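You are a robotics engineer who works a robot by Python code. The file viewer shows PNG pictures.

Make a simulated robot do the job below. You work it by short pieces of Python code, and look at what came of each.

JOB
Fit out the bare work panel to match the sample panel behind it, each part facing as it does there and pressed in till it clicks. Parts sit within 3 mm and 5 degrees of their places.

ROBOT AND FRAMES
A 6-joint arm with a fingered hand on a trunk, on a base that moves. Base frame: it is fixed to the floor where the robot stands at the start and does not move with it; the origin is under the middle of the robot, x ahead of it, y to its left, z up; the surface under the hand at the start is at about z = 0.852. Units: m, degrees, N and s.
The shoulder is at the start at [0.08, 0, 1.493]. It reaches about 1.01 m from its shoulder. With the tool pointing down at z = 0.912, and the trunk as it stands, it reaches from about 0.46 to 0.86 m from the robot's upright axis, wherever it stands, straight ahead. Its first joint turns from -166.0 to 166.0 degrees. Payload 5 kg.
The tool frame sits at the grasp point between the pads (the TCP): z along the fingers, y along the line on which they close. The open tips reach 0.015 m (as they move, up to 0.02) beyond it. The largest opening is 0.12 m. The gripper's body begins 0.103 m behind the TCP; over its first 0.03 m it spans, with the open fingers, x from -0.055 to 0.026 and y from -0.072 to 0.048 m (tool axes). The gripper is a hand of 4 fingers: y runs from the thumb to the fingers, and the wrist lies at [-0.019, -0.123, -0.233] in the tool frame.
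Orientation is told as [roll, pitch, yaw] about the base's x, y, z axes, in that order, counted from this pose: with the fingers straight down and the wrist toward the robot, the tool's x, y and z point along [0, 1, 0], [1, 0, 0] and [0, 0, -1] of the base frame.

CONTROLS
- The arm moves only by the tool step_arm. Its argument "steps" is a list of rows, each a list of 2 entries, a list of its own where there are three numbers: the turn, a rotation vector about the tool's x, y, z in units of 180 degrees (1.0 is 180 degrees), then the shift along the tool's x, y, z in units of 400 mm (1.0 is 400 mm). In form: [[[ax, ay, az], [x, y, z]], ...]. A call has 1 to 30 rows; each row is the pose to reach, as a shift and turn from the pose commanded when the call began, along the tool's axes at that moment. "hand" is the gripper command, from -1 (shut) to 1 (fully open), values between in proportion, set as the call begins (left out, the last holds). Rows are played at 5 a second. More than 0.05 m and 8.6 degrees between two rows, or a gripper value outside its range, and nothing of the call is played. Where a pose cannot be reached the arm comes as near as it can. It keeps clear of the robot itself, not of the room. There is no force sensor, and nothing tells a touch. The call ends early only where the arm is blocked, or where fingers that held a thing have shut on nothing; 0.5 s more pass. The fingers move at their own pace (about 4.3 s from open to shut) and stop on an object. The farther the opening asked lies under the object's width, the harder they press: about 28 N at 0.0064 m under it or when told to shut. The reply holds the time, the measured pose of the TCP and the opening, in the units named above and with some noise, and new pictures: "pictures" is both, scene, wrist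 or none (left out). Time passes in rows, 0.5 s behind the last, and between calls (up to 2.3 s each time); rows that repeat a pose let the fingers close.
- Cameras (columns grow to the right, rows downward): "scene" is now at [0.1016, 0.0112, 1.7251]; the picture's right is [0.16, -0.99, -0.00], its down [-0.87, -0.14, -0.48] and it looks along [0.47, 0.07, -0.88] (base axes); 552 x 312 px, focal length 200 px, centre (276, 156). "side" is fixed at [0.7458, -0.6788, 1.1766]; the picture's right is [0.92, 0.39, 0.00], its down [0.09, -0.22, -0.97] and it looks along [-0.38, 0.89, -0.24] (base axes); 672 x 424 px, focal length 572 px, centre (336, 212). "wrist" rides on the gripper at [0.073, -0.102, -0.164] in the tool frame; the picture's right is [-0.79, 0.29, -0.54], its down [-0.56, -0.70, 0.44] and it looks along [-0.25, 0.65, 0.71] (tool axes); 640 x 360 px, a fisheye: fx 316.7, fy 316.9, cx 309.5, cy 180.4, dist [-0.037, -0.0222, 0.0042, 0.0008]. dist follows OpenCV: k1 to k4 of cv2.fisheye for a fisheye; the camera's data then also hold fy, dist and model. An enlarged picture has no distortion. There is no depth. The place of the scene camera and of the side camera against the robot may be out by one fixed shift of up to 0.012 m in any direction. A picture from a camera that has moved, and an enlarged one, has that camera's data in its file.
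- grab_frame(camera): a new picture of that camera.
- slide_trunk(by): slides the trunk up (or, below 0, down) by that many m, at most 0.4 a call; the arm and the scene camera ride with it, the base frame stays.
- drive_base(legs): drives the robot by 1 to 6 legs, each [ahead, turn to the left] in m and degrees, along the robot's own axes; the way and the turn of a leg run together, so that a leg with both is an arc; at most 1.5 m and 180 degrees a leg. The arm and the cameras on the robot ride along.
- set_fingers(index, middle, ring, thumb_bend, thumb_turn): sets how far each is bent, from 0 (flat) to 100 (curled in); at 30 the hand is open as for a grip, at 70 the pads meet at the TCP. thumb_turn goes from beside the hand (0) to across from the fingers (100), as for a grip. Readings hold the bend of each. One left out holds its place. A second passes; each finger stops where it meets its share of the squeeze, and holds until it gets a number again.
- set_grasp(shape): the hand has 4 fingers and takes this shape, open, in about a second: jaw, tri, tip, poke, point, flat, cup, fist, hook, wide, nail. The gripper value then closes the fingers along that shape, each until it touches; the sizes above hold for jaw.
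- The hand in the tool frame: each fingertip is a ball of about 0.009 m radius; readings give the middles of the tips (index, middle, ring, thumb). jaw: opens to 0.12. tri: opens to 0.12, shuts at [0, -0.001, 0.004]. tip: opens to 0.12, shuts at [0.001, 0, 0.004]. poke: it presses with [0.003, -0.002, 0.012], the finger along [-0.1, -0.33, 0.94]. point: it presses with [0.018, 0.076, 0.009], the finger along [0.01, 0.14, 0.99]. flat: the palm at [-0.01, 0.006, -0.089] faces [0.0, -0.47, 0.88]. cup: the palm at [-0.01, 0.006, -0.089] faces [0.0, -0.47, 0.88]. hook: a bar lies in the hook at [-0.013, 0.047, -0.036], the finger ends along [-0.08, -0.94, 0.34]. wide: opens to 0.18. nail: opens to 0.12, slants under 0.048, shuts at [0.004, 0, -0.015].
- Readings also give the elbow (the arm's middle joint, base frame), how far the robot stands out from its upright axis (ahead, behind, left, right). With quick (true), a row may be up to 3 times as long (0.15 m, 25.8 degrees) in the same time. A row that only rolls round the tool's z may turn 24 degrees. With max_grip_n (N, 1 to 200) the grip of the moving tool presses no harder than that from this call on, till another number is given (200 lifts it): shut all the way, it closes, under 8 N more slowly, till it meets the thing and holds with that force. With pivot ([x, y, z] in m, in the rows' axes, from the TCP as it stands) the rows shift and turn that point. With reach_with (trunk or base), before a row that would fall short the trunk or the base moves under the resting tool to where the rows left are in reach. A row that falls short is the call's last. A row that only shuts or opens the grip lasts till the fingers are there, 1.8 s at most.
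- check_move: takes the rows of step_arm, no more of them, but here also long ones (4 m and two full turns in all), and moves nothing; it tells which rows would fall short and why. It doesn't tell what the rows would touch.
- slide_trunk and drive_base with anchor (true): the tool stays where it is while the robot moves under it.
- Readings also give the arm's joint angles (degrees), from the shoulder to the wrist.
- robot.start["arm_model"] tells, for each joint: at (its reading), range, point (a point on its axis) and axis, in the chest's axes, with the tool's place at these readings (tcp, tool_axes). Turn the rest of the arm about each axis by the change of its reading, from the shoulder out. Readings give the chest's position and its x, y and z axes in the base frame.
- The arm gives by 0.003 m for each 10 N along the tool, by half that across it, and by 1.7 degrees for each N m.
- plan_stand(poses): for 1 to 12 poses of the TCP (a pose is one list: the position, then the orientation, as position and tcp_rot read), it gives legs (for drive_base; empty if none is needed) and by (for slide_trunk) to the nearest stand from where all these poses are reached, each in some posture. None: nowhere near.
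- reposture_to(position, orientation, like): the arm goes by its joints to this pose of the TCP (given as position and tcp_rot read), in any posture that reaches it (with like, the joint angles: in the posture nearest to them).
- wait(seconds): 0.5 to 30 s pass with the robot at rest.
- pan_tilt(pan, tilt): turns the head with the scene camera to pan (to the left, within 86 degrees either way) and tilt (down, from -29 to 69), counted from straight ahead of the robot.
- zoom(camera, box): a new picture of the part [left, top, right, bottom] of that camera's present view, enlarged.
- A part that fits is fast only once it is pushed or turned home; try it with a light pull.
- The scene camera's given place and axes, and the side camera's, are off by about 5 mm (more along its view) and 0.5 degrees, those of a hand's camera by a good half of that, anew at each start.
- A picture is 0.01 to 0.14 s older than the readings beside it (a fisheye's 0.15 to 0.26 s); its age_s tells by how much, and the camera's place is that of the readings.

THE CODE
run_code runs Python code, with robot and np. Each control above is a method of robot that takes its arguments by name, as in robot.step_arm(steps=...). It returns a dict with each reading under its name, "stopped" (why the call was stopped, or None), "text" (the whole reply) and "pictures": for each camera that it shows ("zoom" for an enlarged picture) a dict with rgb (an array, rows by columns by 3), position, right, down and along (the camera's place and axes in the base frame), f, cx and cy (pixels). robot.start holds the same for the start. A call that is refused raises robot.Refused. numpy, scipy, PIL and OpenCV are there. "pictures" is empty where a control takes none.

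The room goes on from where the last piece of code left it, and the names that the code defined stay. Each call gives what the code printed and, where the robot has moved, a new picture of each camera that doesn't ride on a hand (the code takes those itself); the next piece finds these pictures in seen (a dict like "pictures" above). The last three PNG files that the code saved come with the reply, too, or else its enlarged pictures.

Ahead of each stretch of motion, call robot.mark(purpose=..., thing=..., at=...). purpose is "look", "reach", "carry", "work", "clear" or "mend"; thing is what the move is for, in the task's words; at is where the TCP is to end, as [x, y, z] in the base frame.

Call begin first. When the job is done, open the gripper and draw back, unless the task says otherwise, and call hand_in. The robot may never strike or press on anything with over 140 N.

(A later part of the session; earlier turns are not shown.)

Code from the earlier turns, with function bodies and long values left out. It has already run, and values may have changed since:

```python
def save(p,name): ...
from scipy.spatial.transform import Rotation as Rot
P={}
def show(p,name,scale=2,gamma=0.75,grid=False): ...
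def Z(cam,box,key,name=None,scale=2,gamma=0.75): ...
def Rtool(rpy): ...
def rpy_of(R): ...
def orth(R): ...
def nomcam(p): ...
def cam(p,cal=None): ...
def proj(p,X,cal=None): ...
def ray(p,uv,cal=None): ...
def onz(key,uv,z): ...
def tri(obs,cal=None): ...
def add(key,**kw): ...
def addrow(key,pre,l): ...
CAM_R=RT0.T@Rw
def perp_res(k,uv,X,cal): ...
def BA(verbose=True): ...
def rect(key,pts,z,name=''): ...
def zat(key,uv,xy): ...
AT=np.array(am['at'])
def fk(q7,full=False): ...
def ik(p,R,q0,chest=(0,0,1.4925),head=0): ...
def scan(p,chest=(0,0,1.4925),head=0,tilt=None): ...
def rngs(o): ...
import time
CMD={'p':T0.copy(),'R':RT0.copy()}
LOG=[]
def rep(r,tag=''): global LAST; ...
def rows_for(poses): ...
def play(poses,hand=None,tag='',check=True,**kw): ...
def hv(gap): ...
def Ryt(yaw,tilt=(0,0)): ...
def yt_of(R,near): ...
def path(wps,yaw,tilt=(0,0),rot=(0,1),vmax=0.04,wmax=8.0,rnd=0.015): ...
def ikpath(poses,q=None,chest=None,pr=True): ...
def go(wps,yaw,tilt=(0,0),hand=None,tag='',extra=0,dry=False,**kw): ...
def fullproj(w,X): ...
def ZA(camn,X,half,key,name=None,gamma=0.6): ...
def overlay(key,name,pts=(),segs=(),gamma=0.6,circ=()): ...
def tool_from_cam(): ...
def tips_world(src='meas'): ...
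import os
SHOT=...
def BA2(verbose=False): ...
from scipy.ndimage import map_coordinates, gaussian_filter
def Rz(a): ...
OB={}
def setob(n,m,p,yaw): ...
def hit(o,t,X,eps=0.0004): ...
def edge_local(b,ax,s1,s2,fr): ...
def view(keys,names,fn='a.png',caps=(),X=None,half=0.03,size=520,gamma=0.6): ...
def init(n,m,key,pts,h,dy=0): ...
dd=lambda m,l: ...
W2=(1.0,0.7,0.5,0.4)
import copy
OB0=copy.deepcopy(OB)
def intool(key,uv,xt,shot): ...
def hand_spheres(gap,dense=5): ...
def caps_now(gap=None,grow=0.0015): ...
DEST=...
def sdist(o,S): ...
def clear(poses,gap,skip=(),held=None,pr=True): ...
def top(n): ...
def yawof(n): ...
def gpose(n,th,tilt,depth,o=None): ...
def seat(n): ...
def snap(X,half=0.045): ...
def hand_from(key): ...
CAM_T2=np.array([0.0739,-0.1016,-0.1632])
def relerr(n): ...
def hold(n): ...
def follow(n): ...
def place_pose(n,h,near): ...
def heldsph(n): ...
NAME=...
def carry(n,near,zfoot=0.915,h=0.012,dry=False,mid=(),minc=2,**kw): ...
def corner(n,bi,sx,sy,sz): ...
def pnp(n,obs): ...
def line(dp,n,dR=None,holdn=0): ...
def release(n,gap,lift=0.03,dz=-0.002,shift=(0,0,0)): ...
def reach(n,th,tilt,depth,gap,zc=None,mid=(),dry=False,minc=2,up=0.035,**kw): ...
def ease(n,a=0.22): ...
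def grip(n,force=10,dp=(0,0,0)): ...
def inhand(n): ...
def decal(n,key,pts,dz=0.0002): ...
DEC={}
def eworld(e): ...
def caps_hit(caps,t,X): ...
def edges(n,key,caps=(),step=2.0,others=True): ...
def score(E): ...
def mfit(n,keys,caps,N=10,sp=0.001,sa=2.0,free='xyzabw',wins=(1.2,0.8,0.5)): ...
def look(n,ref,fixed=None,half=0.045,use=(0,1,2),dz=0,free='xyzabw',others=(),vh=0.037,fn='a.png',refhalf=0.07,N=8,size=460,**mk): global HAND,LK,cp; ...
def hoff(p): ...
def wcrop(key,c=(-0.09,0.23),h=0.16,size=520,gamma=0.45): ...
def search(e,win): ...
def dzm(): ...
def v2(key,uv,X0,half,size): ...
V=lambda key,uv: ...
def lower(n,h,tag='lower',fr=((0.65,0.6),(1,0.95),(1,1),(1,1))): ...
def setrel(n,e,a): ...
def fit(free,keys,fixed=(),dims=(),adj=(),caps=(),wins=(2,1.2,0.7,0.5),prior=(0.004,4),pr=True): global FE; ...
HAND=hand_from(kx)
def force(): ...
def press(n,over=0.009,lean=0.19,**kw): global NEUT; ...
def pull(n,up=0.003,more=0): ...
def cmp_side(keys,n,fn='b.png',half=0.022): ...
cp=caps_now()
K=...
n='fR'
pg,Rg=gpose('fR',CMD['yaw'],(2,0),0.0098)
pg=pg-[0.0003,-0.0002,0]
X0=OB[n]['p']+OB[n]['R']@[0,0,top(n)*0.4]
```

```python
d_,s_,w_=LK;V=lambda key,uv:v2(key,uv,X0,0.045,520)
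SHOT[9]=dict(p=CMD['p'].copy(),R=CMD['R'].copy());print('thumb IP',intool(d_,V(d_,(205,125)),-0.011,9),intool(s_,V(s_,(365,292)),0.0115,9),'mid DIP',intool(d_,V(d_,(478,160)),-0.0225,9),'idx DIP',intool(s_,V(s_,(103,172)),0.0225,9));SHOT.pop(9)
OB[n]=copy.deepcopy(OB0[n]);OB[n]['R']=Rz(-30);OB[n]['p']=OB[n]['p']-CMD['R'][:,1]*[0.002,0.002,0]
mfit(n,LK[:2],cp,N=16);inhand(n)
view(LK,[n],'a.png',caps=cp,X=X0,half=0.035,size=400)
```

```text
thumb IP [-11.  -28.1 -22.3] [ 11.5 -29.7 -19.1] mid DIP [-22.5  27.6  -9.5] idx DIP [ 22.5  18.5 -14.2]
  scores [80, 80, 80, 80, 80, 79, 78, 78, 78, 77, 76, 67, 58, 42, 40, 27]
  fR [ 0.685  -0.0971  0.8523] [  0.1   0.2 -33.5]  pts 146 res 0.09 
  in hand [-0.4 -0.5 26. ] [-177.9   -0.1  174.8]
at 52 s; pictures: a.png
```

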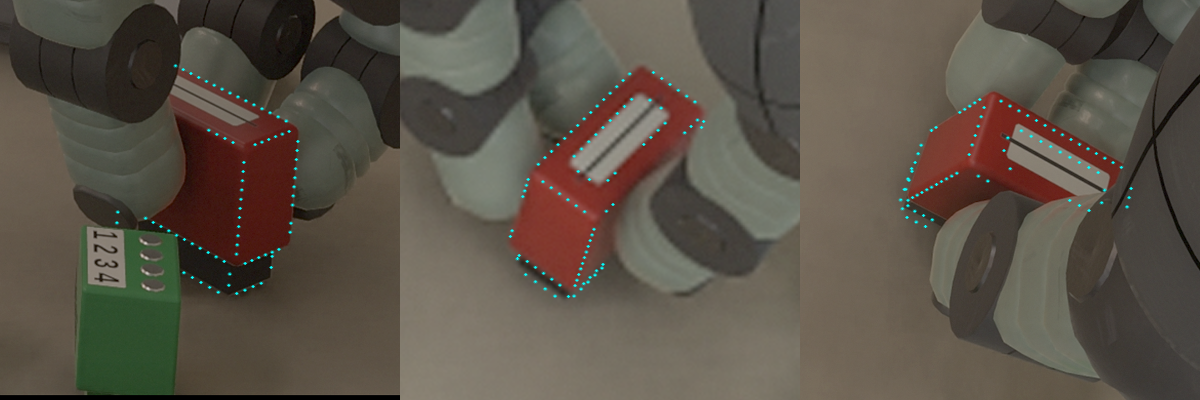

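```python
def hand_spheres(gap,dense=5):
    g=gap*500+8.5;u=max(0,(g-25.3)/44.2);L=lambda a,b:a+(b-a)*u;k=min(0,g-25.3)*0.7
    ch=[[((11.7,g,5),8.7),((11.7,g+L(9.3,-4.6),L(-13.5,-16)),10.8),((11,L(44.4,54.6)+k,L(-37.6,-45)),12),((11,25,-90),14)],
        [((-12.3,g,4.5),8.7),((-12.3,g+L(15.5,7.3),L(-10.7,-14.8)),10.8),((-12,L(57,75.5)+k,L(-42,-49.7)),12),((-12,35,-100),14)],
        [((0,-g,3),10),((0,-g+L(-13.3,8.9),-22.7),12),((0,-48-k,-62),16),((0,-35,-110),24)],
        [((-33.6,-7,-66),9),((-33.6,-10,-38),11),((-33.6,24,-37),12),((-34,28,-95),13)],
        [((-15,0,-125),42),((-19,-60,-165),45),((-19,-123,-233),58)],[((73,-102,-164),22),((20,-90,-175),12)]]
    S=[]
    for c in ch:
        for (a,ra),(b,rb) in zip(c[:-1],c[1:]):
            for s in np.linspace(0,1,dense): S.append(np.r_[np.array(a)*(1-s)+np.array(b)*s,ra*(1-s)+rb*s])
    return np.array(S)/1000
def carry(n,near,zfoot=0.915,h=0.012,dry=False,mid=(),minc=2,gap=None,**kw):
    p,y,t=place_pose(n,h,near);dh=hoff(p)-hoff(CMD['p']);p=p-dh;zc=CMD['p'][2]+zfoot-OB[n]['p'][2]
    wp=[np.r_[CMD['p'][:2],zc]]+list(mid)+[np.r_[p[:2],max(zc,p[2]+0.012)],p]
    a=dict(rot=(1,2+len(mid)),vmax=0.025,wmax=8,rnd=0.008,extra=1);a.update(kw)
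    ps=go(wp,y,t,dry=True,**a);c=clear(ps[1:],gap or LAST['finger_gap']+0.004,skip=[n,'table'],held=heldsph(n));print(p.round(4),round(y,1),np.round(t,1))
    if dry or c[0][1]<minc: print('NOT MOVED');return
    robot.mark(purpose='carry',thing=NAME[n],at=(p-[0,0,h]).tolist())
    go(wp,y,t,tag='carry '+n,**a);follow(n);OB[n]['p']=OB[n]['p']+dh;force();return True
def rep(r,tag=''):
    global LAST
    LAST=r;LOG.append(dict(tag=tag,cmd=(CMD['p'].copy(),CMD['R'].copy()),**{k:v for k,v in r.items() if k not in('pictures',)}))
    print(tag,'t',r['t'],'stopped',r['stopped'],'| cmd',CMD['p'].round(4),rpy_of(CMD['R']).round(1),'| meas-cmd',((np.array(r['position'])-CMD['p'])*1000).round(1),'gap',r['finger_gap'],'chest z',r['chest position'][2],'tips',(np.array(r['fingertips'])[[0,1,3]]*1000).round(1).tolist())
hold(n)
if carry(n,81,zfoot=0.922,h=0.0115):
    look(n,(0.51,0.2,0.884),others=['F1'],vh=0.032)
```

```text
21 rows; margins [36, 33, 29, 26, 25, 23, 22, 21, 20, 19, 18, 18, 18, 18, 18, 18, 19, 21, 22, 23, 23] q end [ -7.   5.   0. 102.  32. -92. -64.]
every row is in reach
fingertips at the last pose, as now bent (base frame): [[0.488, 0.176, 0.908], [0.511, 0.172, 0.909], [0.527, 0.148, 0.98], [0.492, 0.144, 0.911]]
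clearance mm [('F1', 4.2), ('fK', 13.5), ('F2', 25.7), ('plate', 26.3), ('H4', 28.4)]
[0.4968 0.1617 0.9141] 76.0 [ 2.1 -0.2]
carry fR t 56.0 stopped None | cmd [0.4968 0.1617 0.9141] [-0.2  2.1 76. ] | meas-cmd [-1.8  0.1  0.8] gap 0.0085 chest z 1.4926 tips [[11.0, 10.8, 5.1], [-11.0, 14.7, 5.0], [-0.6, -17.2, 4.5]]
  sway mm [-0.1  0.2]
  pts 424 res 0.11 ('adj', [-0.9, 1.1, -0.3, 1.1, -0.5, 0.1])
  hand-cmd mm [0.59 0.61 0.77] rot [-0.05 -0.16  0.16]
  scores [65, 53, 52, 52, 49, 49, 44, 40]
  fR [0.4954 0.1601 0.892 ] [-0.   2.8 -8. ]  pts 140 res 0.12 
  foot - seat (panel axes) mm [-0.25  0.7  15.7 ] deg [-0.   2.8  0.8]
  in hand [ 1.5 -1.7 22.9] [-177.8   -3.   174.1]
at 56 s; pictures: scene, side, a.png
```

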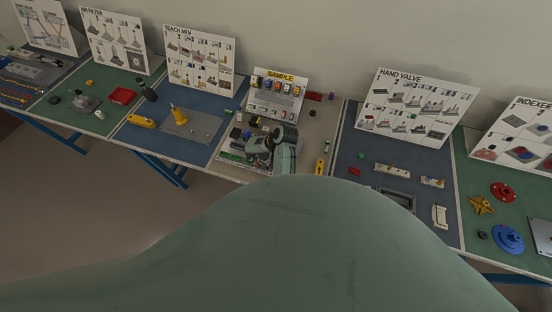

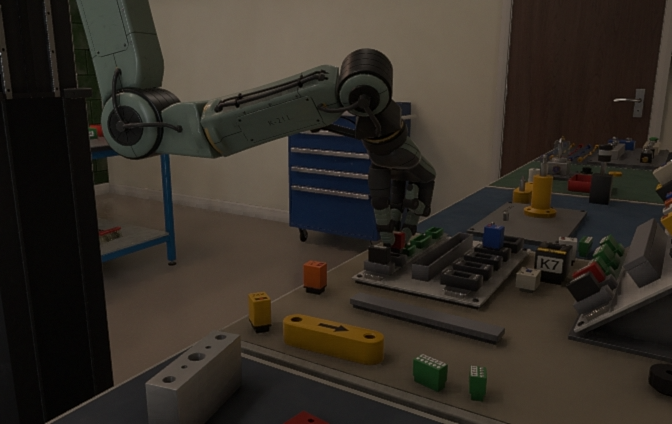

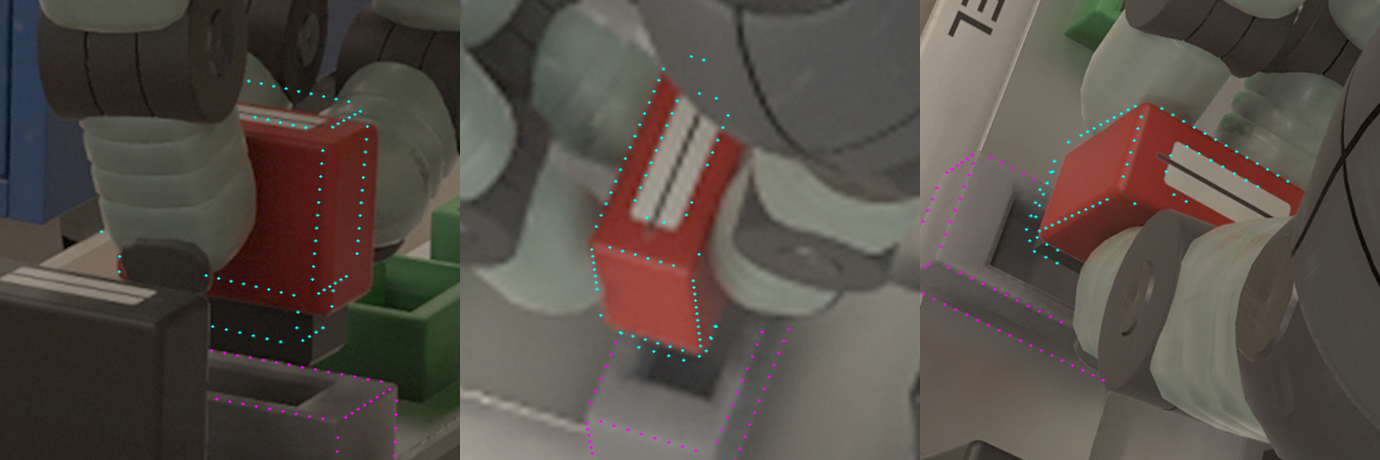

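```python
from scipy.ndimage import distance_transform_edt
NB=12
def dts(key):
    p=P[key]
    if '_dt' not in p:
        I=(np.array(p['rgb'])/255.)**0.5*255;gx=gaussian_filter(I,(1.1,1.1,0),order=(0,1,0));gy=gaussian_filter(I,(1.1,1.1,0),order=(1,0,0))
        a,b,c=[gaussian_filter((u*v).sum(2),0.8) for u,v in((gx,gx),(gx,gy),(gy,gy))];th=0.5*np.arctan2(2*b,a-c)
        m=np.linalg.norm(gx*np.cos(th)[...,None]+gy*np.sin(th)[...,None],axis=2);yy,xx=np.indices(m.shape)
        ed=(m>1.7)&(m>=map_coordinates(m,[yy+np.sin(th),xx+np.cos(th)],order=1))&(m>=map_coordinates(m,[yy-np.sin(th),xx-np.cos(th)],order=1))
        p['_dt']=np.array([distance_transform_edt(~(ed&(np.abs((th-k*np.pi/NB+np.pi/2)%np.pi-np.pi/2)<np.radians(13)))) for k in range(NB)],np.float32)
    return p['_dt']
def mfit(n,keys,caps,N=8,sp=0.0013,sa=3.0,free='xyzabw',wins=None):
    o=OB[n];p0,R0_=o['p'].copy(),o['R'].copy();c=np.array([0,0,top(n)*0.7]);rg=np.random.default_rng(0);D=[]
    for k in keys:
        E=edges(n,k,caps)
        if not E: continue
        L=np.concatenate([e['loc'] for e in E]);w=np.concatenate([np.full(len(e['loc']),1 if e['sil'] else 0.5) for e in E]);ax=np.concatenate([np.tile(np.eye(3)[e['ax']],(len(e['loc']),1)) for e in E])
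        X=p0+L@R0_.T;tv=proj(P[k],X+ax@R0_.T*0.001)-proj(P[k],X);b=np.round(((np.arctan2(tv[:,1],tv[:,0])+np.pi/2)%np.pi)/(np.pi/NB)).astype(int)%NB
        R,t=cam(P[k]);D.append((k,L-c,w,b,R,t,dts(k),P[k]['f']/((p0-t)@R[:,2])/1000))
    S=np.array([sp,sp,sp*1.3,*np.radians([sa]*3)])
    def ev(x,sg):
        Rm=Rot.from_rotvec(x[:,3:]).as_matrix()@R0_;pc=p0+R0_@c+x[:,:3];s=-0.5*((x/S)**2).sum(1)*0.6
        for k,L,w,b,R,t,dt,ppm in D:
            Y=L@(R.T@Rm).transpose(0,2,1)+((pc-t)@R)[:,None];p=P[k]
            u=np.clip((p['f']*Y[...,0]/Y[...,2]+p['cx']).astype(int),0,dt.shape[2]-1);v=np.clip((p['f']*Y[...,1]/Y[...,2]+p['cy']).astype(int),0,dt.shape[1]-1)
            s=s+(np.exp(-0.5*(dt[b[None],v,u]/max(sg*ppm,0.9))**2)*w).sum(1)
        return s
    x=rg.normal(size=(12000,6))*S*1.3;s=ev(x,0.7);st=x[np.argsort(-s)[:30]];out=[]
    for x0 in st:
        for sc,sg in((0.4,0.55),(0.28,0.45),(0.2,0.35),(0.12,0.3),(0.08,0.3),(0.05,0.3)):
            x=x0+rg.normal(size=(200,6))*np.array([.0013]*3+[0.05]*3)*sc;x[0]=x0;s=ev(x,sg);i=np.argsort(-s)[:5];x0=x[i].mean(0)
        out.append((ev(x0[None],0.3)[0],x0))
    out.sort(key=lambda a:-a[0]);x0=np.mean([x for s,x in out[:3] if np.abs((x-out[0][1])/S).max()<0.6],0)
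    o['R']=Rot.from_rotvec(x0[3:]).as_matrix()@R0_;o['p']=p0+R0_@c+x0[:3]-o['R']@c
    print('  search',[round(s) for s,_ in out[:30:5]],'of',round(sum(d[2].sum() for d in D)),end='');relerr(n)
    fit({n:free},keys,caps=caps,wins=(0.6,0.45))
t0=time.time();follow(n);mfit(n,LK,cp);relerr(n);inhand(n);print(time.time()-t0)
view(LK,[n,'F1'],'a.png',caps=cp,X=OB[n]['p']+[0,0,0.012],half=0.032,size=460)
```

```text
search [109, 108, 106, 106, 103, 102] of 179  foot - seat (panel axes) mm [ 3.02  0.91 12.33] deg [-1.3 -1.5 -0.4]
  fR [0.4987 0.1587 0.8887] [-3.5 -2.  -9.7]  pts 158 res 0.11 
  foot - seat (panel axes) mm [ 3.29 -0.19 12.34] deg [-3.5 -2.  -0.8]
  in hand [-2.  -2.2 26.3] [178.7   1.8 175.8]
2.0149271488189697
at 56 s; pictures: a.png
```

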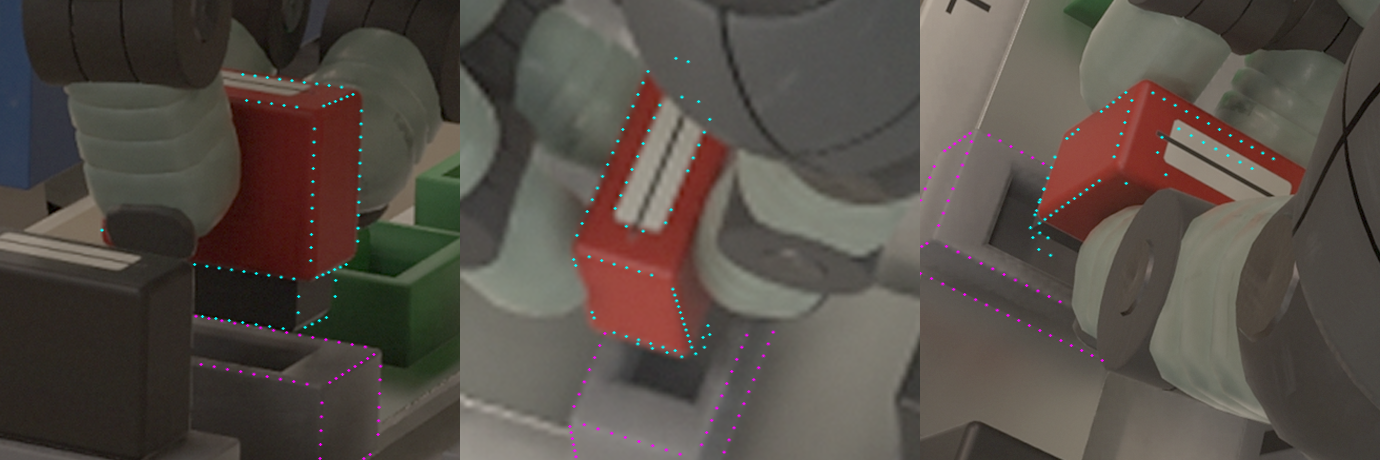

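```python
X0=OB[n]['p']+[0,0,0.012];d_,s_,w_=LK;V=lambda key,uv:v2(key,uv,X0,0.032,460)
obs=[(d_,V(d_,(362,92)),corner(n,0,1,1,1)),(d_,V(d_,(315,113)),corner(n,0,1,-1,1)),(d_,V(d_,(313,281)),corner(n,0,1,-1,-1)),(d_,V(d_,(358,258)),corner(n,0,1,1,-1)),
 (w_,V(w_,(226,80)),corner(n,0,-1,1,1)),(w_,V(w_,(197,168)),corner(n,0,-1,-1,1)),(w_,V(w_,(118,224)),corner(n,0,-1,-1,-1)),(w_,V(w_,(237,133)),(-0.012,0,0.0324)),
 (s_,V(s_,(114,241)),corner(n,0,-1,1,1)),(s_,V(s_,(211,262)),corner(n,0,-1,-1,1)),(s_,V(s_,(173,238)),(-0.012,0,0.0324))]
fit({},[s_],fixed=['F2','fK','F1','H4','D','H8'],adj=[[s_]],caps=cp,wins=(1,0.6,0.5))
pnp(n,obs)
DEC['fuse']=[DEC['fuse'][0],[24,0.8,32.5,0,0]]
def caps_now(gap=None,grow=0.0003):
    S=hand_spheres(LAST['finger_gap']+0.003 if gap is None else gap,8)[:-24];p,R=CMD['p']+hoff(CMD['p'])+[0,0,dzm() if abs(dzm())>0.002 else 0],Rtool(LAST['tcp_rot'])
    return [(p+R@s[:3],s[3]+grow) for s in S]
cp=caps_now();mfit(n,LK,cp,sp=0.0008,sa=2);relerr(n);inhand(n)
view(LK,[n,'F1'],'a.png',caps=cp,X=OB[n]['p']+[0,0,0.012],half=0.03,size=520)
```

```text
pts 319 res 0.17 ('adj', [0.1, 0.1, 0.3, -0.3, 0.1, 0.5])
pnp res [0.58 0.59 0.46 0.1  0.41 0.47 0.38 0.52 0.34 1.4  0.9 ]
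  foot - seat (panel axes) mm [ 3.02  0.36 12.85] deg [-2.8 -0.2 -1.7]
  search [150, 142, 141, 140, 139, 138] of 264  foot - seat (panel axes) mm [ 2.26  0.97 14.03] deg [-1.4 -0.  -0.8]
  fR [0.498  0.16   0.8908] [-0.9 -0.5 -9.8]  pts 215 res 0.12 
  foot - seat (panel axes) mm [ 2.39  1.02 14.44] deg [-0.9 -0.5 -0.9]
  in hand [-1.1 -1.1 24.1] [-178.8    0.3  175.9]
at 56 s; pictures: a.png
```

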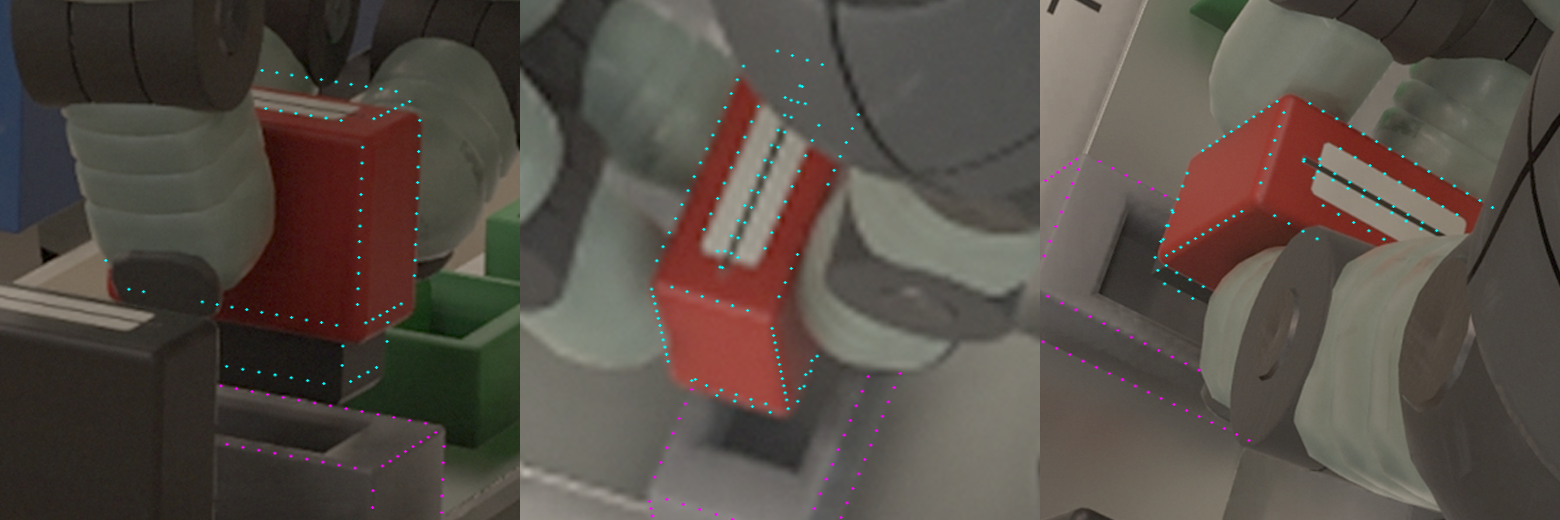

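```python
print([P[k]['age_s'] for k in LK])
def look(n,ref,fixed=None,half=0.045,use=(0,1,2),dz=0,free='xyzabw',others=(),vh=0.034,fn='a.png',refhalf=0.07,size=420,**mk):
    X=OB[n]['p']+OB[n]['R']@[0,0,top(n)/2]
    K=snap(X,half);kx='x'+K[2];ZA('wrist',ref,refhalf,kx)
    for k in(K[2],kx):
        Rn,_=nomcam(P[k]);P[k]['position']=CMD['p']+hoff(CMD['p'])+[0,0,dz]+Rn@CAM_R.T@CAM_T2
    global HAND,LK,cp
    cp=caps_now();fixed=fixed or [m for m in OB if m!=n and np.linalg.norm(OB[m]['p']-ref)<0.16]
    try: fit({},[K[2],kx],fixed=fixed,adj=[[K[2],kx]],caps=cp,wins=(2.5,1.5,0.8,0.5))
    except Exception as ex: print('no wrist fit',ex)
    if 1 in use:
        try: fit({},[K[1]],fixed=fixed,adj=[[K[1]]],caps=cp,wins=(1,0.6,0.5),pr=False)
        except Exception as ex: print('no scene fit')
    HAND=hand_from(kx);LK=K;print('  hand-cmd mm',((HAND[0]-CMD['p'])*1000).round(2),'ages',[P[k]['age_s'] for k in K])
    if free: mfit(n,[K[i] for i in use],cp,free=free,**mk)
    view(K,[n]+list(others),fn,caps=cp,X=OB[n]['p']+OB[n]['R']@[0,0,top(n)*0.4],half=vh,size=size)
    relerr(n);inhand(n);return K
setrel(n,[2.6,0.9,12.5],[-1.2,-0.6,-0.8])
lower(n,0.009)
look(n,(0.51,0.2,0.884),others=['F1'],vh=0.03,sp=0.001,sa=2)
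```

```text
[0.016, 0.041, 0.179]
lower fR t 56.9 stopped None | cmd [0.4942 0.1606 0.9106] [ 0.5  1.  76.8] | meas-cmd [ 0.1 -0.6  1.7] gap 0.0084 chest z 1.4926 tips [[11.0, 10.8, 5.1], [-11.0, 14.7, 5.0], [-0.6, -17.2, 4.5]]
  pts 457 res 0.11 ('adj', [-0.5, 1.3, 0.1, 0.8, 0.3, -0.1])
  hand-cmd mm [ 0.52 -0.06  0.48] ages [0.016, 0.04, 0.178]
  search [180, 180, 179, 179, 178, 177] of 259  foot - seat (panel axes) mm [ 0.22 -0.3   9.4 ] deg [-0.3  0.1  0.3]
  fR [0.4959 0.1589 0.8857] [-0.4 -0.1 -8.7]  pts 243 res 0.10 
  foot - seat (panel axes) mm [ 0.41 -0.41  9.4 ] deg [-0.4 -0.1  0.2]
  in hand [-1.5 -0.8 25.4] [-179.2    0.2  175.2]
at 57 s; pictures: scene, side, a.png
```

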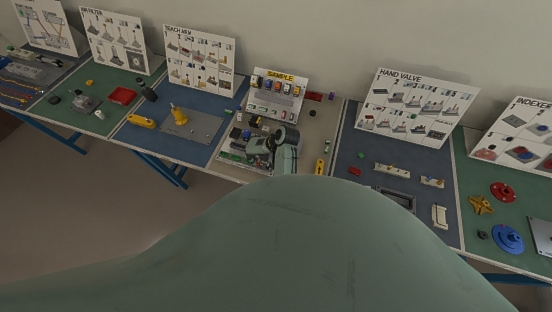

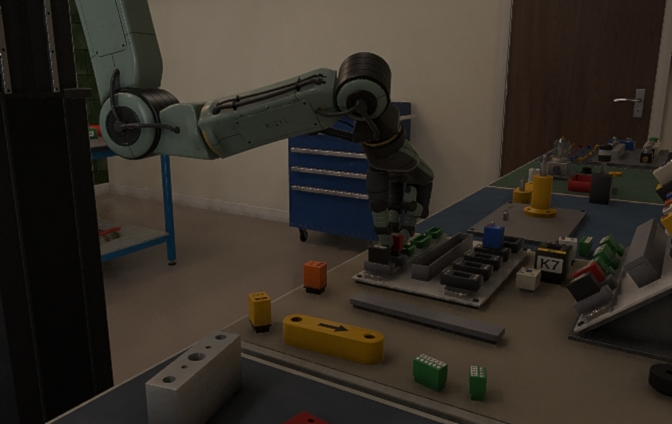

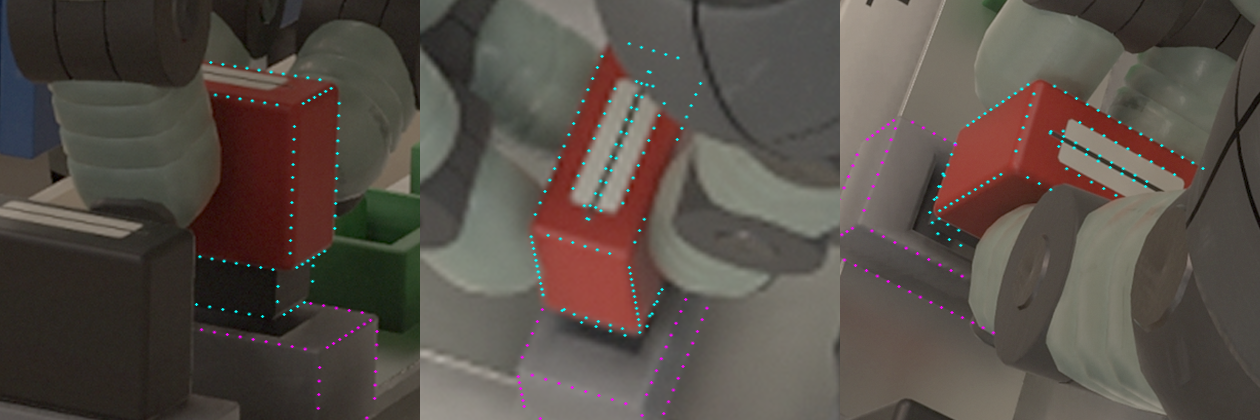

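```python
def seat_and_check(n,over=0.011,up=0.001,use=(0,1),half=0.022,**kw):
    global cp,LK
    press(n,over,lean=0.16,**kw)
    K=snap(seat(n)['p']+[0,0,top(n)/2]);LK=K;cp=caps_now();mfit(n,[K[i] for i in use],cp,sp=0.001,sa=1.5);relerr(n)
    if abs(OB[n]['p'][2]-seat(n)['p'][2])<0.0006:
        pull(n,up);K2=snap(seat(n)['p']+[0,0,top(n)/2]);LK=K2;cp=caps_now();cmp_side([K[0],K2[0]],n,'a.png',half);fit({n:'xyzabw'},[K2[i] for i in use],caps=cp,wins=(0.9,0.6,0.45));relerr(n);return True
    view(K,[n,DEST.get(n,'K7')],'a.png',caps=cp,X=OB[n]['p']+[0,0,top(n)*0.4],half=0.035,size=460)
setrel(n,[0.3,-0.3,9.4],[-0.3,0,0.2])
seat_and_check(n,max_grip_n=14)
```

```text
press fR t 58.9 stopped None | cmd [0.4956 0.1614 0.8902] [ 0.5  0.7 76.6] | meas-cmd [-1.2  0.2  9.7] gap 0.0103 chest z 1.4928 tips [[11.9, 10.4, 5.5], [-10.2, 13.0, 3.3], [-0.1, -16.7, 4.0]]
  sway mm [-3.2 -1.1]
  search [100, 100, 99, 99, 98, 98] of 150  foot - seat (panel axes) mm [ 0.6  -0.19 -0.22] deg [-0.  -1.1  0.1]
  fR [0.4957 0.1597 0.8762] [ 1.   0.2 -8.4]  pts 140 res 0.09 
  foot - seat (panel axes) mm [ 0.08  0.34 -0.12] deg [1.  0.2 0.5]
pull fR t 59.8 stopped None | cmd [0.4939 0.1608 0.9022] [ 0.5  0.7 76.6] | meas-cmd [ 0.7  0.9 -0.9] gap 0.0091 chest z 1.4915 tips [[11.0, 11.2, 5.5], [-11.9, 12.9, 4.1], [-1.2, -16.5, 2.1]]
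  sway mm [0.4 0.2]
  fR [0.4958 0.1598 0.8762] [ 1.1 -0.  -8.6]  pts 135 res 0.08 
  foot - seat (panel axes) mm [ 0.18  0.46 -0.12] deg [ 1.1 -0.   0.3]
at 60 s; pictures: scene, side, a.png
```

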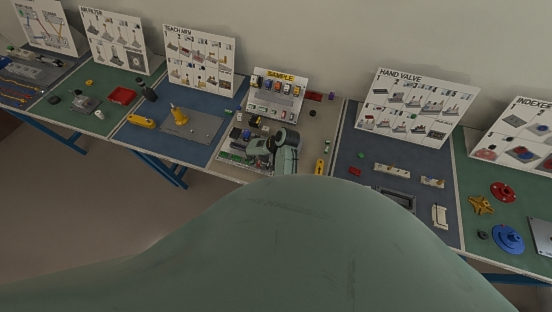

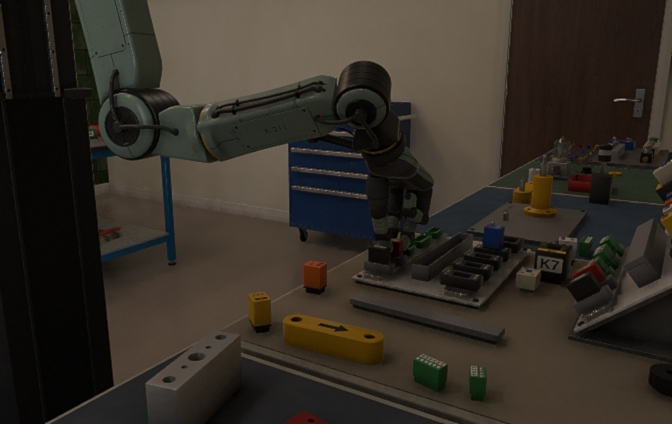

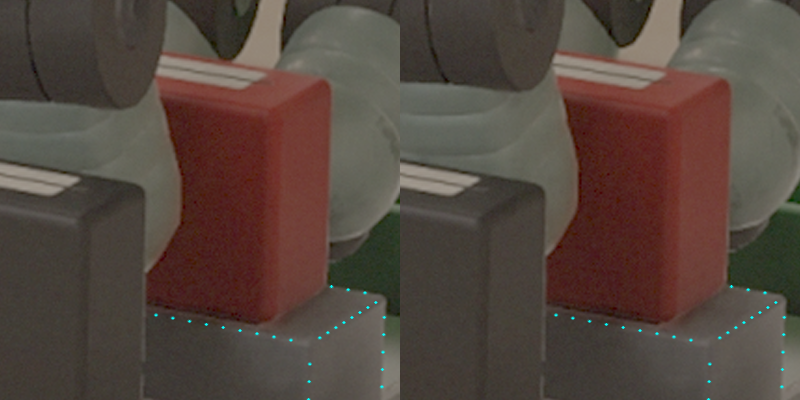

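```python
setrel('fR',[0,0,0],[0,0,0])
clear([(CMD['p'],CMD['R'])],0.022,skip=['fR','F1'])
def survey(n,th,th2,tl,depth,g0,g1,g2,dzs=(0,),dz2=None,zf=0.93):
    pg,Rg=gpose(n,th,tl,depth);pp,Rp=gpose(n,th2,tl,depth,seat(n))
    print(n,th,th2,tl,'pick',clear([(pg,Rg)],g0,skip=[n],pr=False)[:2],'place',clear([(pp,Rp)],g1,skip=[n],pr=False)[:2],'open',clear([(pp,Rp)],g2,skip=[n],pr=False)[:1])
    for dz in dzs:
        q=AT.copy();ch=(0,0,1.4925+dz);ms=[]
        for y in np.linspace(0,th,12): q,m,e=ik(pg,Ryt(y,tl),q,ch)
        ms.append(round(m) if e<0.5 else -99);zc=pg[2]+zf-0.852
        for s in np.linspace(0,1,13):
            p=pg+(pp-pg)*s;p[2]=zc;q2,m,e=ik(p,Ryt(th+(th2-th)*s,tl),q,ch);ms.append(round(m) if e<0.5 else -99)
            if e<0.5:q=q2
        q,m,e=ik(pp-[0,0,0.011],Rp,q,ch);print('    dz',dz,ms,'press',round(m) if e<0.5 else -99,q.round(0))
for tl in[(2,0),(2,8)]:
    survey('orange',85,-102,tl,0.010,0.034,0.019,0.027)
    survey('yellow',41,-102,tl,0.010,0.034,0.019,0.027)
```

```text
clearance mm [('fK', 1.5), ('F2', 12.3), ('H4', 17.8), ('plate', 26.2), ('D', 29.5)]
orange 85 -102 (2, 0) pick [('table', 22.6), ('fK', 34.2)] place [('blue', 4.4), ('R2', 16.3)] open [('blue', 0.7)]
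    dz 0 [9, -1, 8, 18, 23, 23, 25, 28, 23, 16, 10, 4, -1, -2] press 9 [ -30.   44.    0.   38.  -26. -106.  130.]
yellow 41 -102 (2, 0) pick [('link', 6.3), ('table', 22.6)] place [('R4', 16.3), ('R3', 23.4)] open [('R4', 17.3)]
    dz 0 [20, 9, 18, 19, 19, 19, 21, 25, 20, 14, 8, 2, -2, -5] press 4 [ -22.   31.    0.   62.  -31. -111.  118.]
orange 85 -102 (2, 8) pick [('table', 21.5), ('fK', 29.3)] place [('blue', 4.2), ('R2', 14.9)] open [('blue', 0.6)]
    dz 0 [4, -6, 3, 12, 22, 25, 25, 27, 29, 22, 15, 8, 3, 0] press 9 [ -32.   38.    0.   49.  -31. -106.  133.]
yellow 41 -102 (2, 8) pick [('link', 5.0), ('table', 21.5)] place [('R4', 14.9), ('R3', 23.4)] open [('R4', 15.7)]
    dz 0 [14, 4, 12, 20, 21, 20, 21, 23, 27, 20, 14, 7, 2, -2] press 6 [ -24.   26.    0.   69.  -34. -109.  121.]
at 60 s; pictures: none, as the robot has not moved
```

```python
survey('orange',85,-102,(2,0),0.010,0.034,0.019,0.027,zf=0.90);survey('yellow',41,-102,(0,5),0.011,0.034,0.019,0.027,zf=0.90)
release('fR',0.022,lift=0.025,dz=-0.0005,shift=CMD['R'][:,1]*[0.0005,0.0005,0])
n='orange';HOFF=np.array([0.0,0,0.0005])
def hoff(p): return np.array([0.0005+(p[0]-0.62)*0.003,0.0001,0.0002])
if reach(n,yawof(n)-93,(2,0),0.0105,0.035,up=0.036,vmax=0.016,extra=0):
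    look(n,(0.48,0.11,0.884),fixed=['F2','fK','F1','fR','cover'],free='xyw',use=(0,2))
```

```text
orange 85 -102 (2, 0) pick [('table', 22.6), ('fK', 34.2)] place [('blue', 4.4), ('R2', 16.3)] open [('blue', 0.7)]
    dz 0 [9, 3, 13, 22, 27, 27, 29, 32, 28, 20, 13, 7, 3, 3] press 9 [ -30.   44.    0.   38.  -26. -106.  130.]
yellow 41 -102 (0, 5) pick [('link', 5.5), ('table', 22.0)] place [('R4', 15.1), ('R3', 22.0)] open [('R4', 16.1)]
    dz 0 [17, 10, 20, 26, 24, 23, 25, 27, 31, 23, 16, 9, 4, 1] press 5 [ -24.   29.    0.   64.  -34. -110.  121.]
release fR t 62.1 stopped None | cmd [0.4941 0.1613 0.9267] [ 0.5  0.7 76.6] | meas-cmd [-0.7  0.2  1.2] gap 0.0234 chest z 1.4917 tips [[11.0, 20.2, 4.7], [-11.2, 20.3, 5.1], [0.6, -20.3, 3.5]]
15 rows; margins [20, 19, 17, 15, 14, 12, 10, 9, 7, 6, 6, 7, 9, 9, 9] q end [  13.   -3.    0.  107.   36. -106.  -88.]
every row is in reach
fingertips at the last pose, as now bent (base frame): [[0.407, 0.059, 0.884], [0.429, 0.057, 0.884], [0.449, 0.029, 0.956], [0.414, 0.017, 0.888]]
clearance mm [('fR', 4.3), ('fK', 4.5), ('orange', 5.2), ('table', 21.6), ('F2', 27.7)]
at orange t 65.2 stopped None | cmd [0.4163 0.0378 0.8892] [ 0.   2.  84.9] | meas-cmd [ 0.9 -0.1  0.9] gap 0.0347 chest z 1.4917 tips [[11.8, 26.1, 4.4], [-10.9, 25.8, 5.3], [-0.4, -26.8, 2.8]]
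  pts 12 res 0.15 ('adj', [-0.0, -0.3, 0.0, -0.4, 0.1, 0.1])
  hand-cmd mm [-0.42 -0.02 -0.15] ages [0.04, 0.032, 0.17]
  search [159, 158, 158, 157, 155, 153] of 247  orange [0.4157 0.0375 0.8514] [ -0.1   0.5 178.4]  pts 239 res 0.14 
  in hand [ 0.1  1.  37.6] [177.9  -0.7  -3.5]
at 65 s; pictures: scene, side, a.png
```

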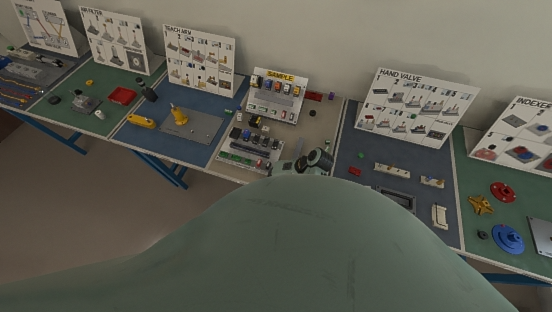

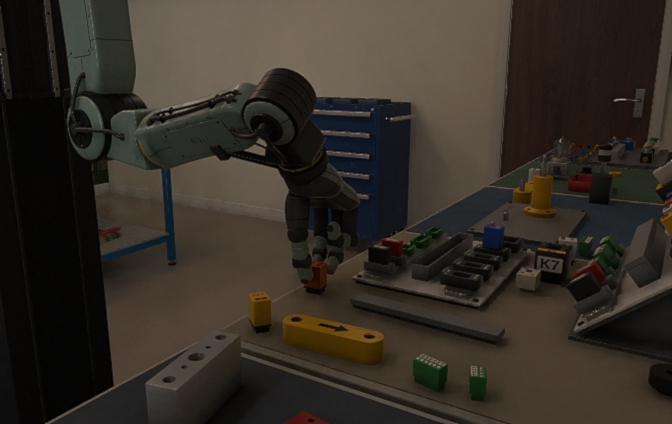

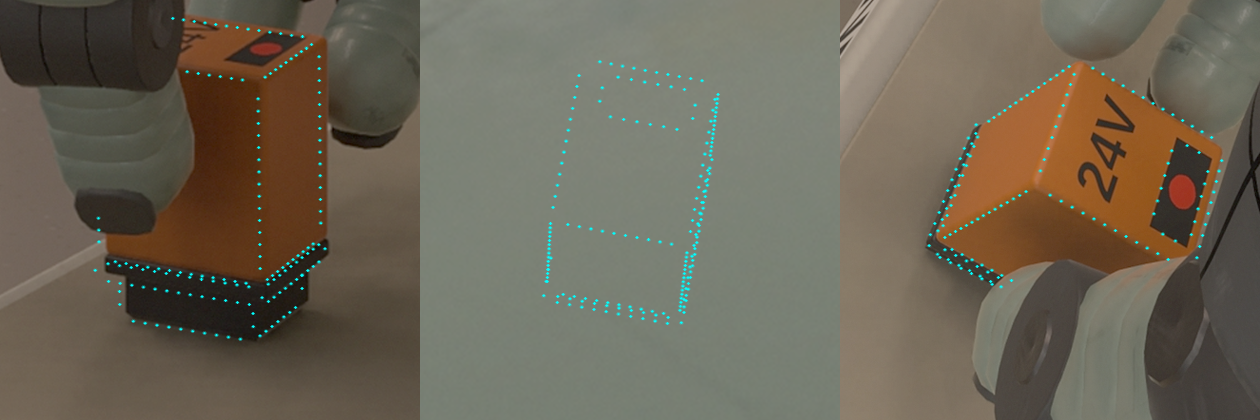

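```python
OB[n]=copy.deepcopy(OB0[n]);fit({n:'xyw'},[LK[0]],caps=cp,wins=W2);fit({},[LK[2]],fixed=[n],adj=[[LK[2]]],caps=cp);H0=hand_from(LK[2]);ADJ0=P[LK[2]]['adj'].copy();print((H0[0]-CMD['p'])*1000,(H0[1].T@(OB[n]['p']-H0[0])*1000).round(1))
def gripmeasure(n,force_=12,use=(0,2)):
    """close; the wrist camera keeps the place fitted just before"""
    global LK,cp,HAND
    prev=P[LK[2]];grip(n,force_);K=snap(OB[n]['p']+[0,0,top(n)/2]);P[K[2]].update(position=prev['position'],adj=prev['adj'],_R=prev['_R']);LK=K;cp=caps_now();HAND=hand_from(K[2])
    mfit(n,[K[i] for i in use],cp,sp=0.001,sa=2.5);inhand(n);view(K,[n],'a.png',caps=cp,X=OB[n]['p']+[0,0,top(n)*0.45],half=0.038,size=400)
gripmeasure(n)
```

```text
orange [0.4165 0.0376 0.8522] [  0.    0.  178.2]  pts 125 res 0.10 
  pts 138 res 0.14 ('adj', [-0.0, 0.3, -0.0, 1.0, -0.0, -0.4])
[0.60581086 0.12526961 1.00945891] [ 0.3  1.  38. ]
grip orange t 66.9 stopped None | cmd [0.4163 0.0378 0.8892] [ 0.   2.  84.9] | meas-cmd [0.8 0.1 1.2] gap 0.0185 chest z 1.4917 tips [[11.6, 16.0, 4.6], [-10.9, 15.6, 4.0], [0.0, -19.8, 3.5]]
  search [150, 149, 148, 148, 147, 147] of 232  orange [0.4168 0.0367 0.8523] [  1.7  -0.2 176. ]  pts 229 res 0.11 
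  in hand [ 0.   0.1 37.9] [179.7   0.1  -1.1]
at 67 s; pictures: scene, side, a.png
```

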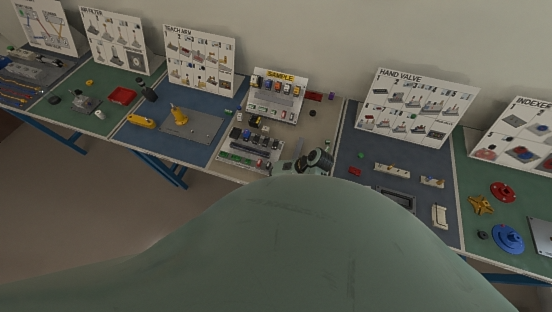

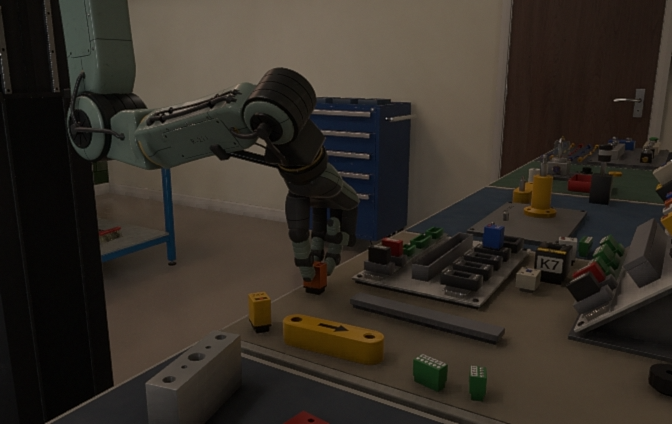

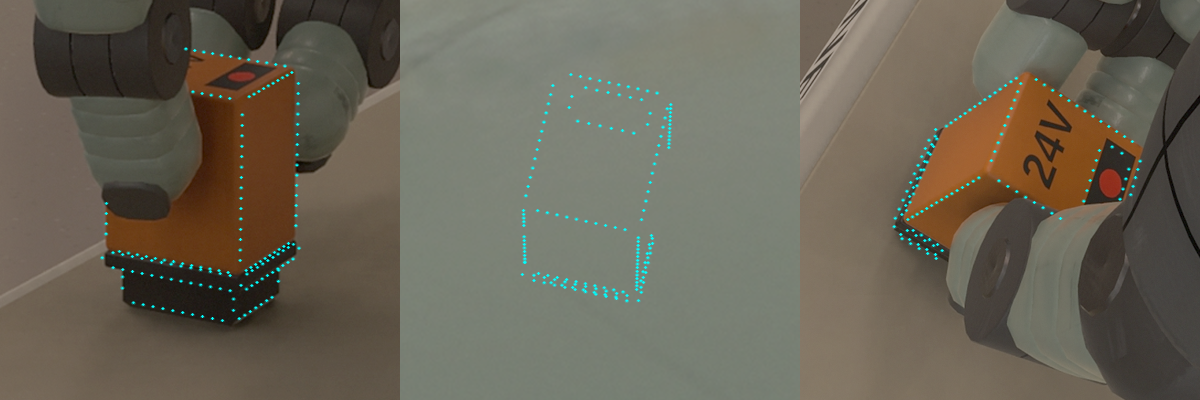

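```python
def rows_for(poses):
    p0,Rr=CMD['p'],CMD['R'];out=[];pv=np.zeros(3)
    for p,R in poses:
        v=Rot.from_matrix(Rr.T@R).as_rotvec()/np.pi;a=np.linalg.norm(v)
        if a>0.5 and v@pv<0: v=v/a*(a-2)
        pv=v;out.append([v.tolist(),(Rr.T@(np.array(p)-p0)/0.4).tolist()])
    return out
def carry2(n,near,feet,h=0.012,dry=False,minc=2,gap=None,rot=None,**kw):
    """feet: way points of the part's foot; the last is over the seat if its x, y are None"""
    p,y,t=place_pose(n,h,near);dh=hoff(p)-hoff(CMD['p']);p=p-dh;off=CMD['p'][2]-OB[n]['p'][2]
    wp=[np.r_[CMD['p'][:2],feet[0]+off]]+[np.array([a,b,c+off]) for a,b,c in feet[1:-1]]+[np.r_[p[:2],feet[-1]+off],p]
    a=dict(rot=rot or(1,len(wp)-1),vmax=0.025,wmax=8.3,rnd=0.008,extra=2);a.update(kw)
    ps=go(wp,y,t,dry=True,**a);c=clear(ps[1:],gap or LAST['finger_gap']+0.003,skip=[n,'table'],held=heldsph(n));print(p.round(4),round(y,1),np.round(t,1))
    if dry or c[0][1]<minc: print('NOT MOVED');return
    robot.mark(purpose='carry',thing=NAME[n],at=(p-[0,0,h]).tolist())
    if len(ps)>30:
        k=min(30,len(ps)-3);play(ps[:k],tag='carry '+n);ps=ps[k:]
    play(ps,tag='carry '+n);CMD['yaw']=y;follow(n);OB[n]['p']=OB[n]['p']+dh;return True
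hold(n)
if carry2(n,-100,[0.866,(0.50,0.035,0.892),(0.59,0.085,0.90),0.899],h=0.0115):
    look(n,(0.64,0.15,0.886),others=['R2'],vh=0.038)
```

```text
28 rows; margins [9, 10, 14, 19, 23, 27, 30, 32, 32, 32, 33, 35, 37, 34, 31, 26, 22, 18, 13, 10, 7, 4, 3, 4, 5, 5, 5, 5] q end [ -30.   43.    0.   43.  -29. -110.  126.]
every row is in reach
fingertips at the last pose, as now bent (base frame): [[0.64, 0.186, 0.922], [0.618, 0.189, 0.923], [0.601, 0.216, 0.999], [0.635, 0.223, 0.924]]
clearance mm [('R2', 4.5), ('blue', 7.8), ('R3', 13.9), ('R4', 14.3), ('cover', 18.6)]
[0.6321 0.2031 0.9267] -100.0 [ 0.3 -0.1]
carry orange t 72.7 stopped None | cmd [0.6321 0.2031 0.9267] [  -0.1    0.3 -100. ] | meas-cmd [-1.   0.7  0.3] gap 0.0185 chest z 1.4917 tips [[11.6, 16.0, 4.6], [-10.9, 15.6, 4.0], [0.0, -19.8, 3.5]]
  pts 476 res 0.08 ('adj', [-1.2, 0.8, 1.4, 0.3, 1.9, -1.0])
  hand-cmd mm [-0.35  2.38  0.21] ages [0.033, 0.024, 0.196]
  search [189, 189, 188, 187, 184, 181] of 259  foot - seat (panel axes) mm [-0.7   2.91 12.08] deg [-0.5  0.7 -0. ]
  orange [0.6319 0.2059 0.8904] [-0.8  0.4 -9. ]  pts 271 res 0.13 
  foot - seat (panel axes) mm [-0.6   2.71 12.02] deg [-0.8  0.4 -0.1]
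  in hand [ 0.1 -0.3 36.6] [179.   -0.3  -1. ]
at 73 s; pictures: scene, side, a.png
```

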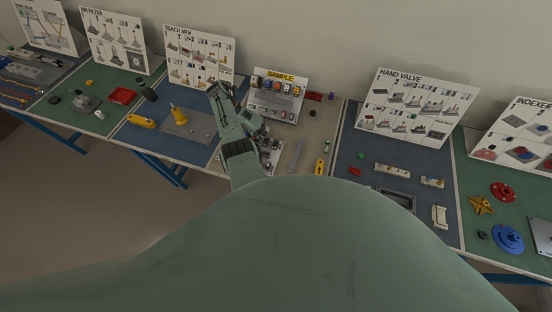

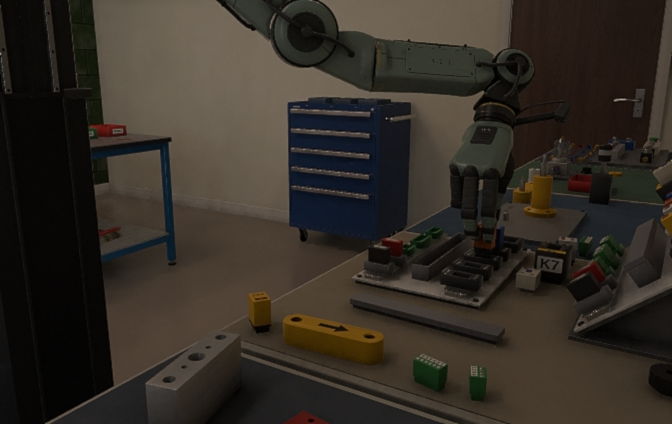

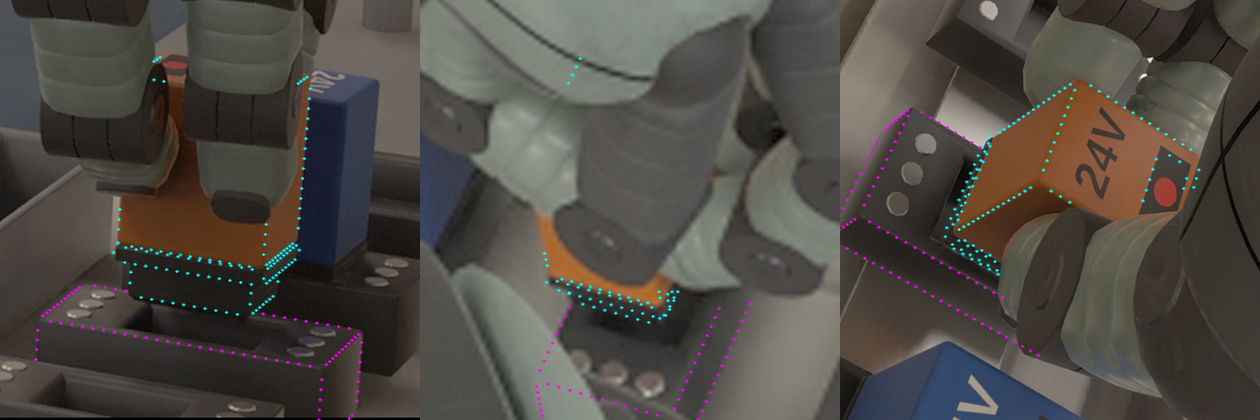

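```python
def hoff(p,R=None):
    R=CMD['R'] if R is None else R
    return np.array([0.0001+(p[0]-0.62)*0.003,0.0012,0.0002])+R@[-0.00066,-0.001,0]
setrel(n,[-0.6,2.75,12.0],[-0.6,0.4,0])
seat_and_check(n,max_grip_n=14,use=(0,1))
```

```text
press orange t 75.0 stopped None | cmd [0.6336 0.2005 0.9037] [   0.3    0.9 -100. ] | meas-cmd [-0.  -0.6  9.5] gap 0.02 chest z 1.4924 tips [[11.2, 16.5, 3.6], [-10.9, 15.6, 4.0], [-1.5, -19.2, 2.8]]
  sway mm [-4.4 -1.2]
  search [83, 82, 81, 80, 80, 79] of 122  foot - seat (panel axes) mm [-0.28  0.76 -0.13] deg [0.7 0.5 0.2]
  orange [0.632  0.2048 0.8781] [ 0.4  0.3 -8.3]  pts 104 res 0.12 
  foot - seat (panel axes) mm [-0.34  1.61 -0.3 ] deg [0.4 0.3 0.6]
pull orange t 75.9 stopped None | cmd [0.6319 0.1999 0.9157] [   0.3    0.9 -100. ] | meas-cmd [ 0.2 -0.8 -1.5] gap 0.0189 chest z 1.4919 tips [[11.4, 15.6, 4.7], [-10.6, 17.3, 4.1], [-0.6, -19.4, 2.7]]
  sway mm [0.3 0.3]
  orange [0.632  0.2044 0.8781] [ 0.1 -0.2 -8.9]  pts 123 res 0.10 
  foot - seat (panel axes) mm [-0.23  1.24 -0.26] deg [ 0.1 -0.2 -0.1]
at 76 s; pictures: scene, side, a.png
```

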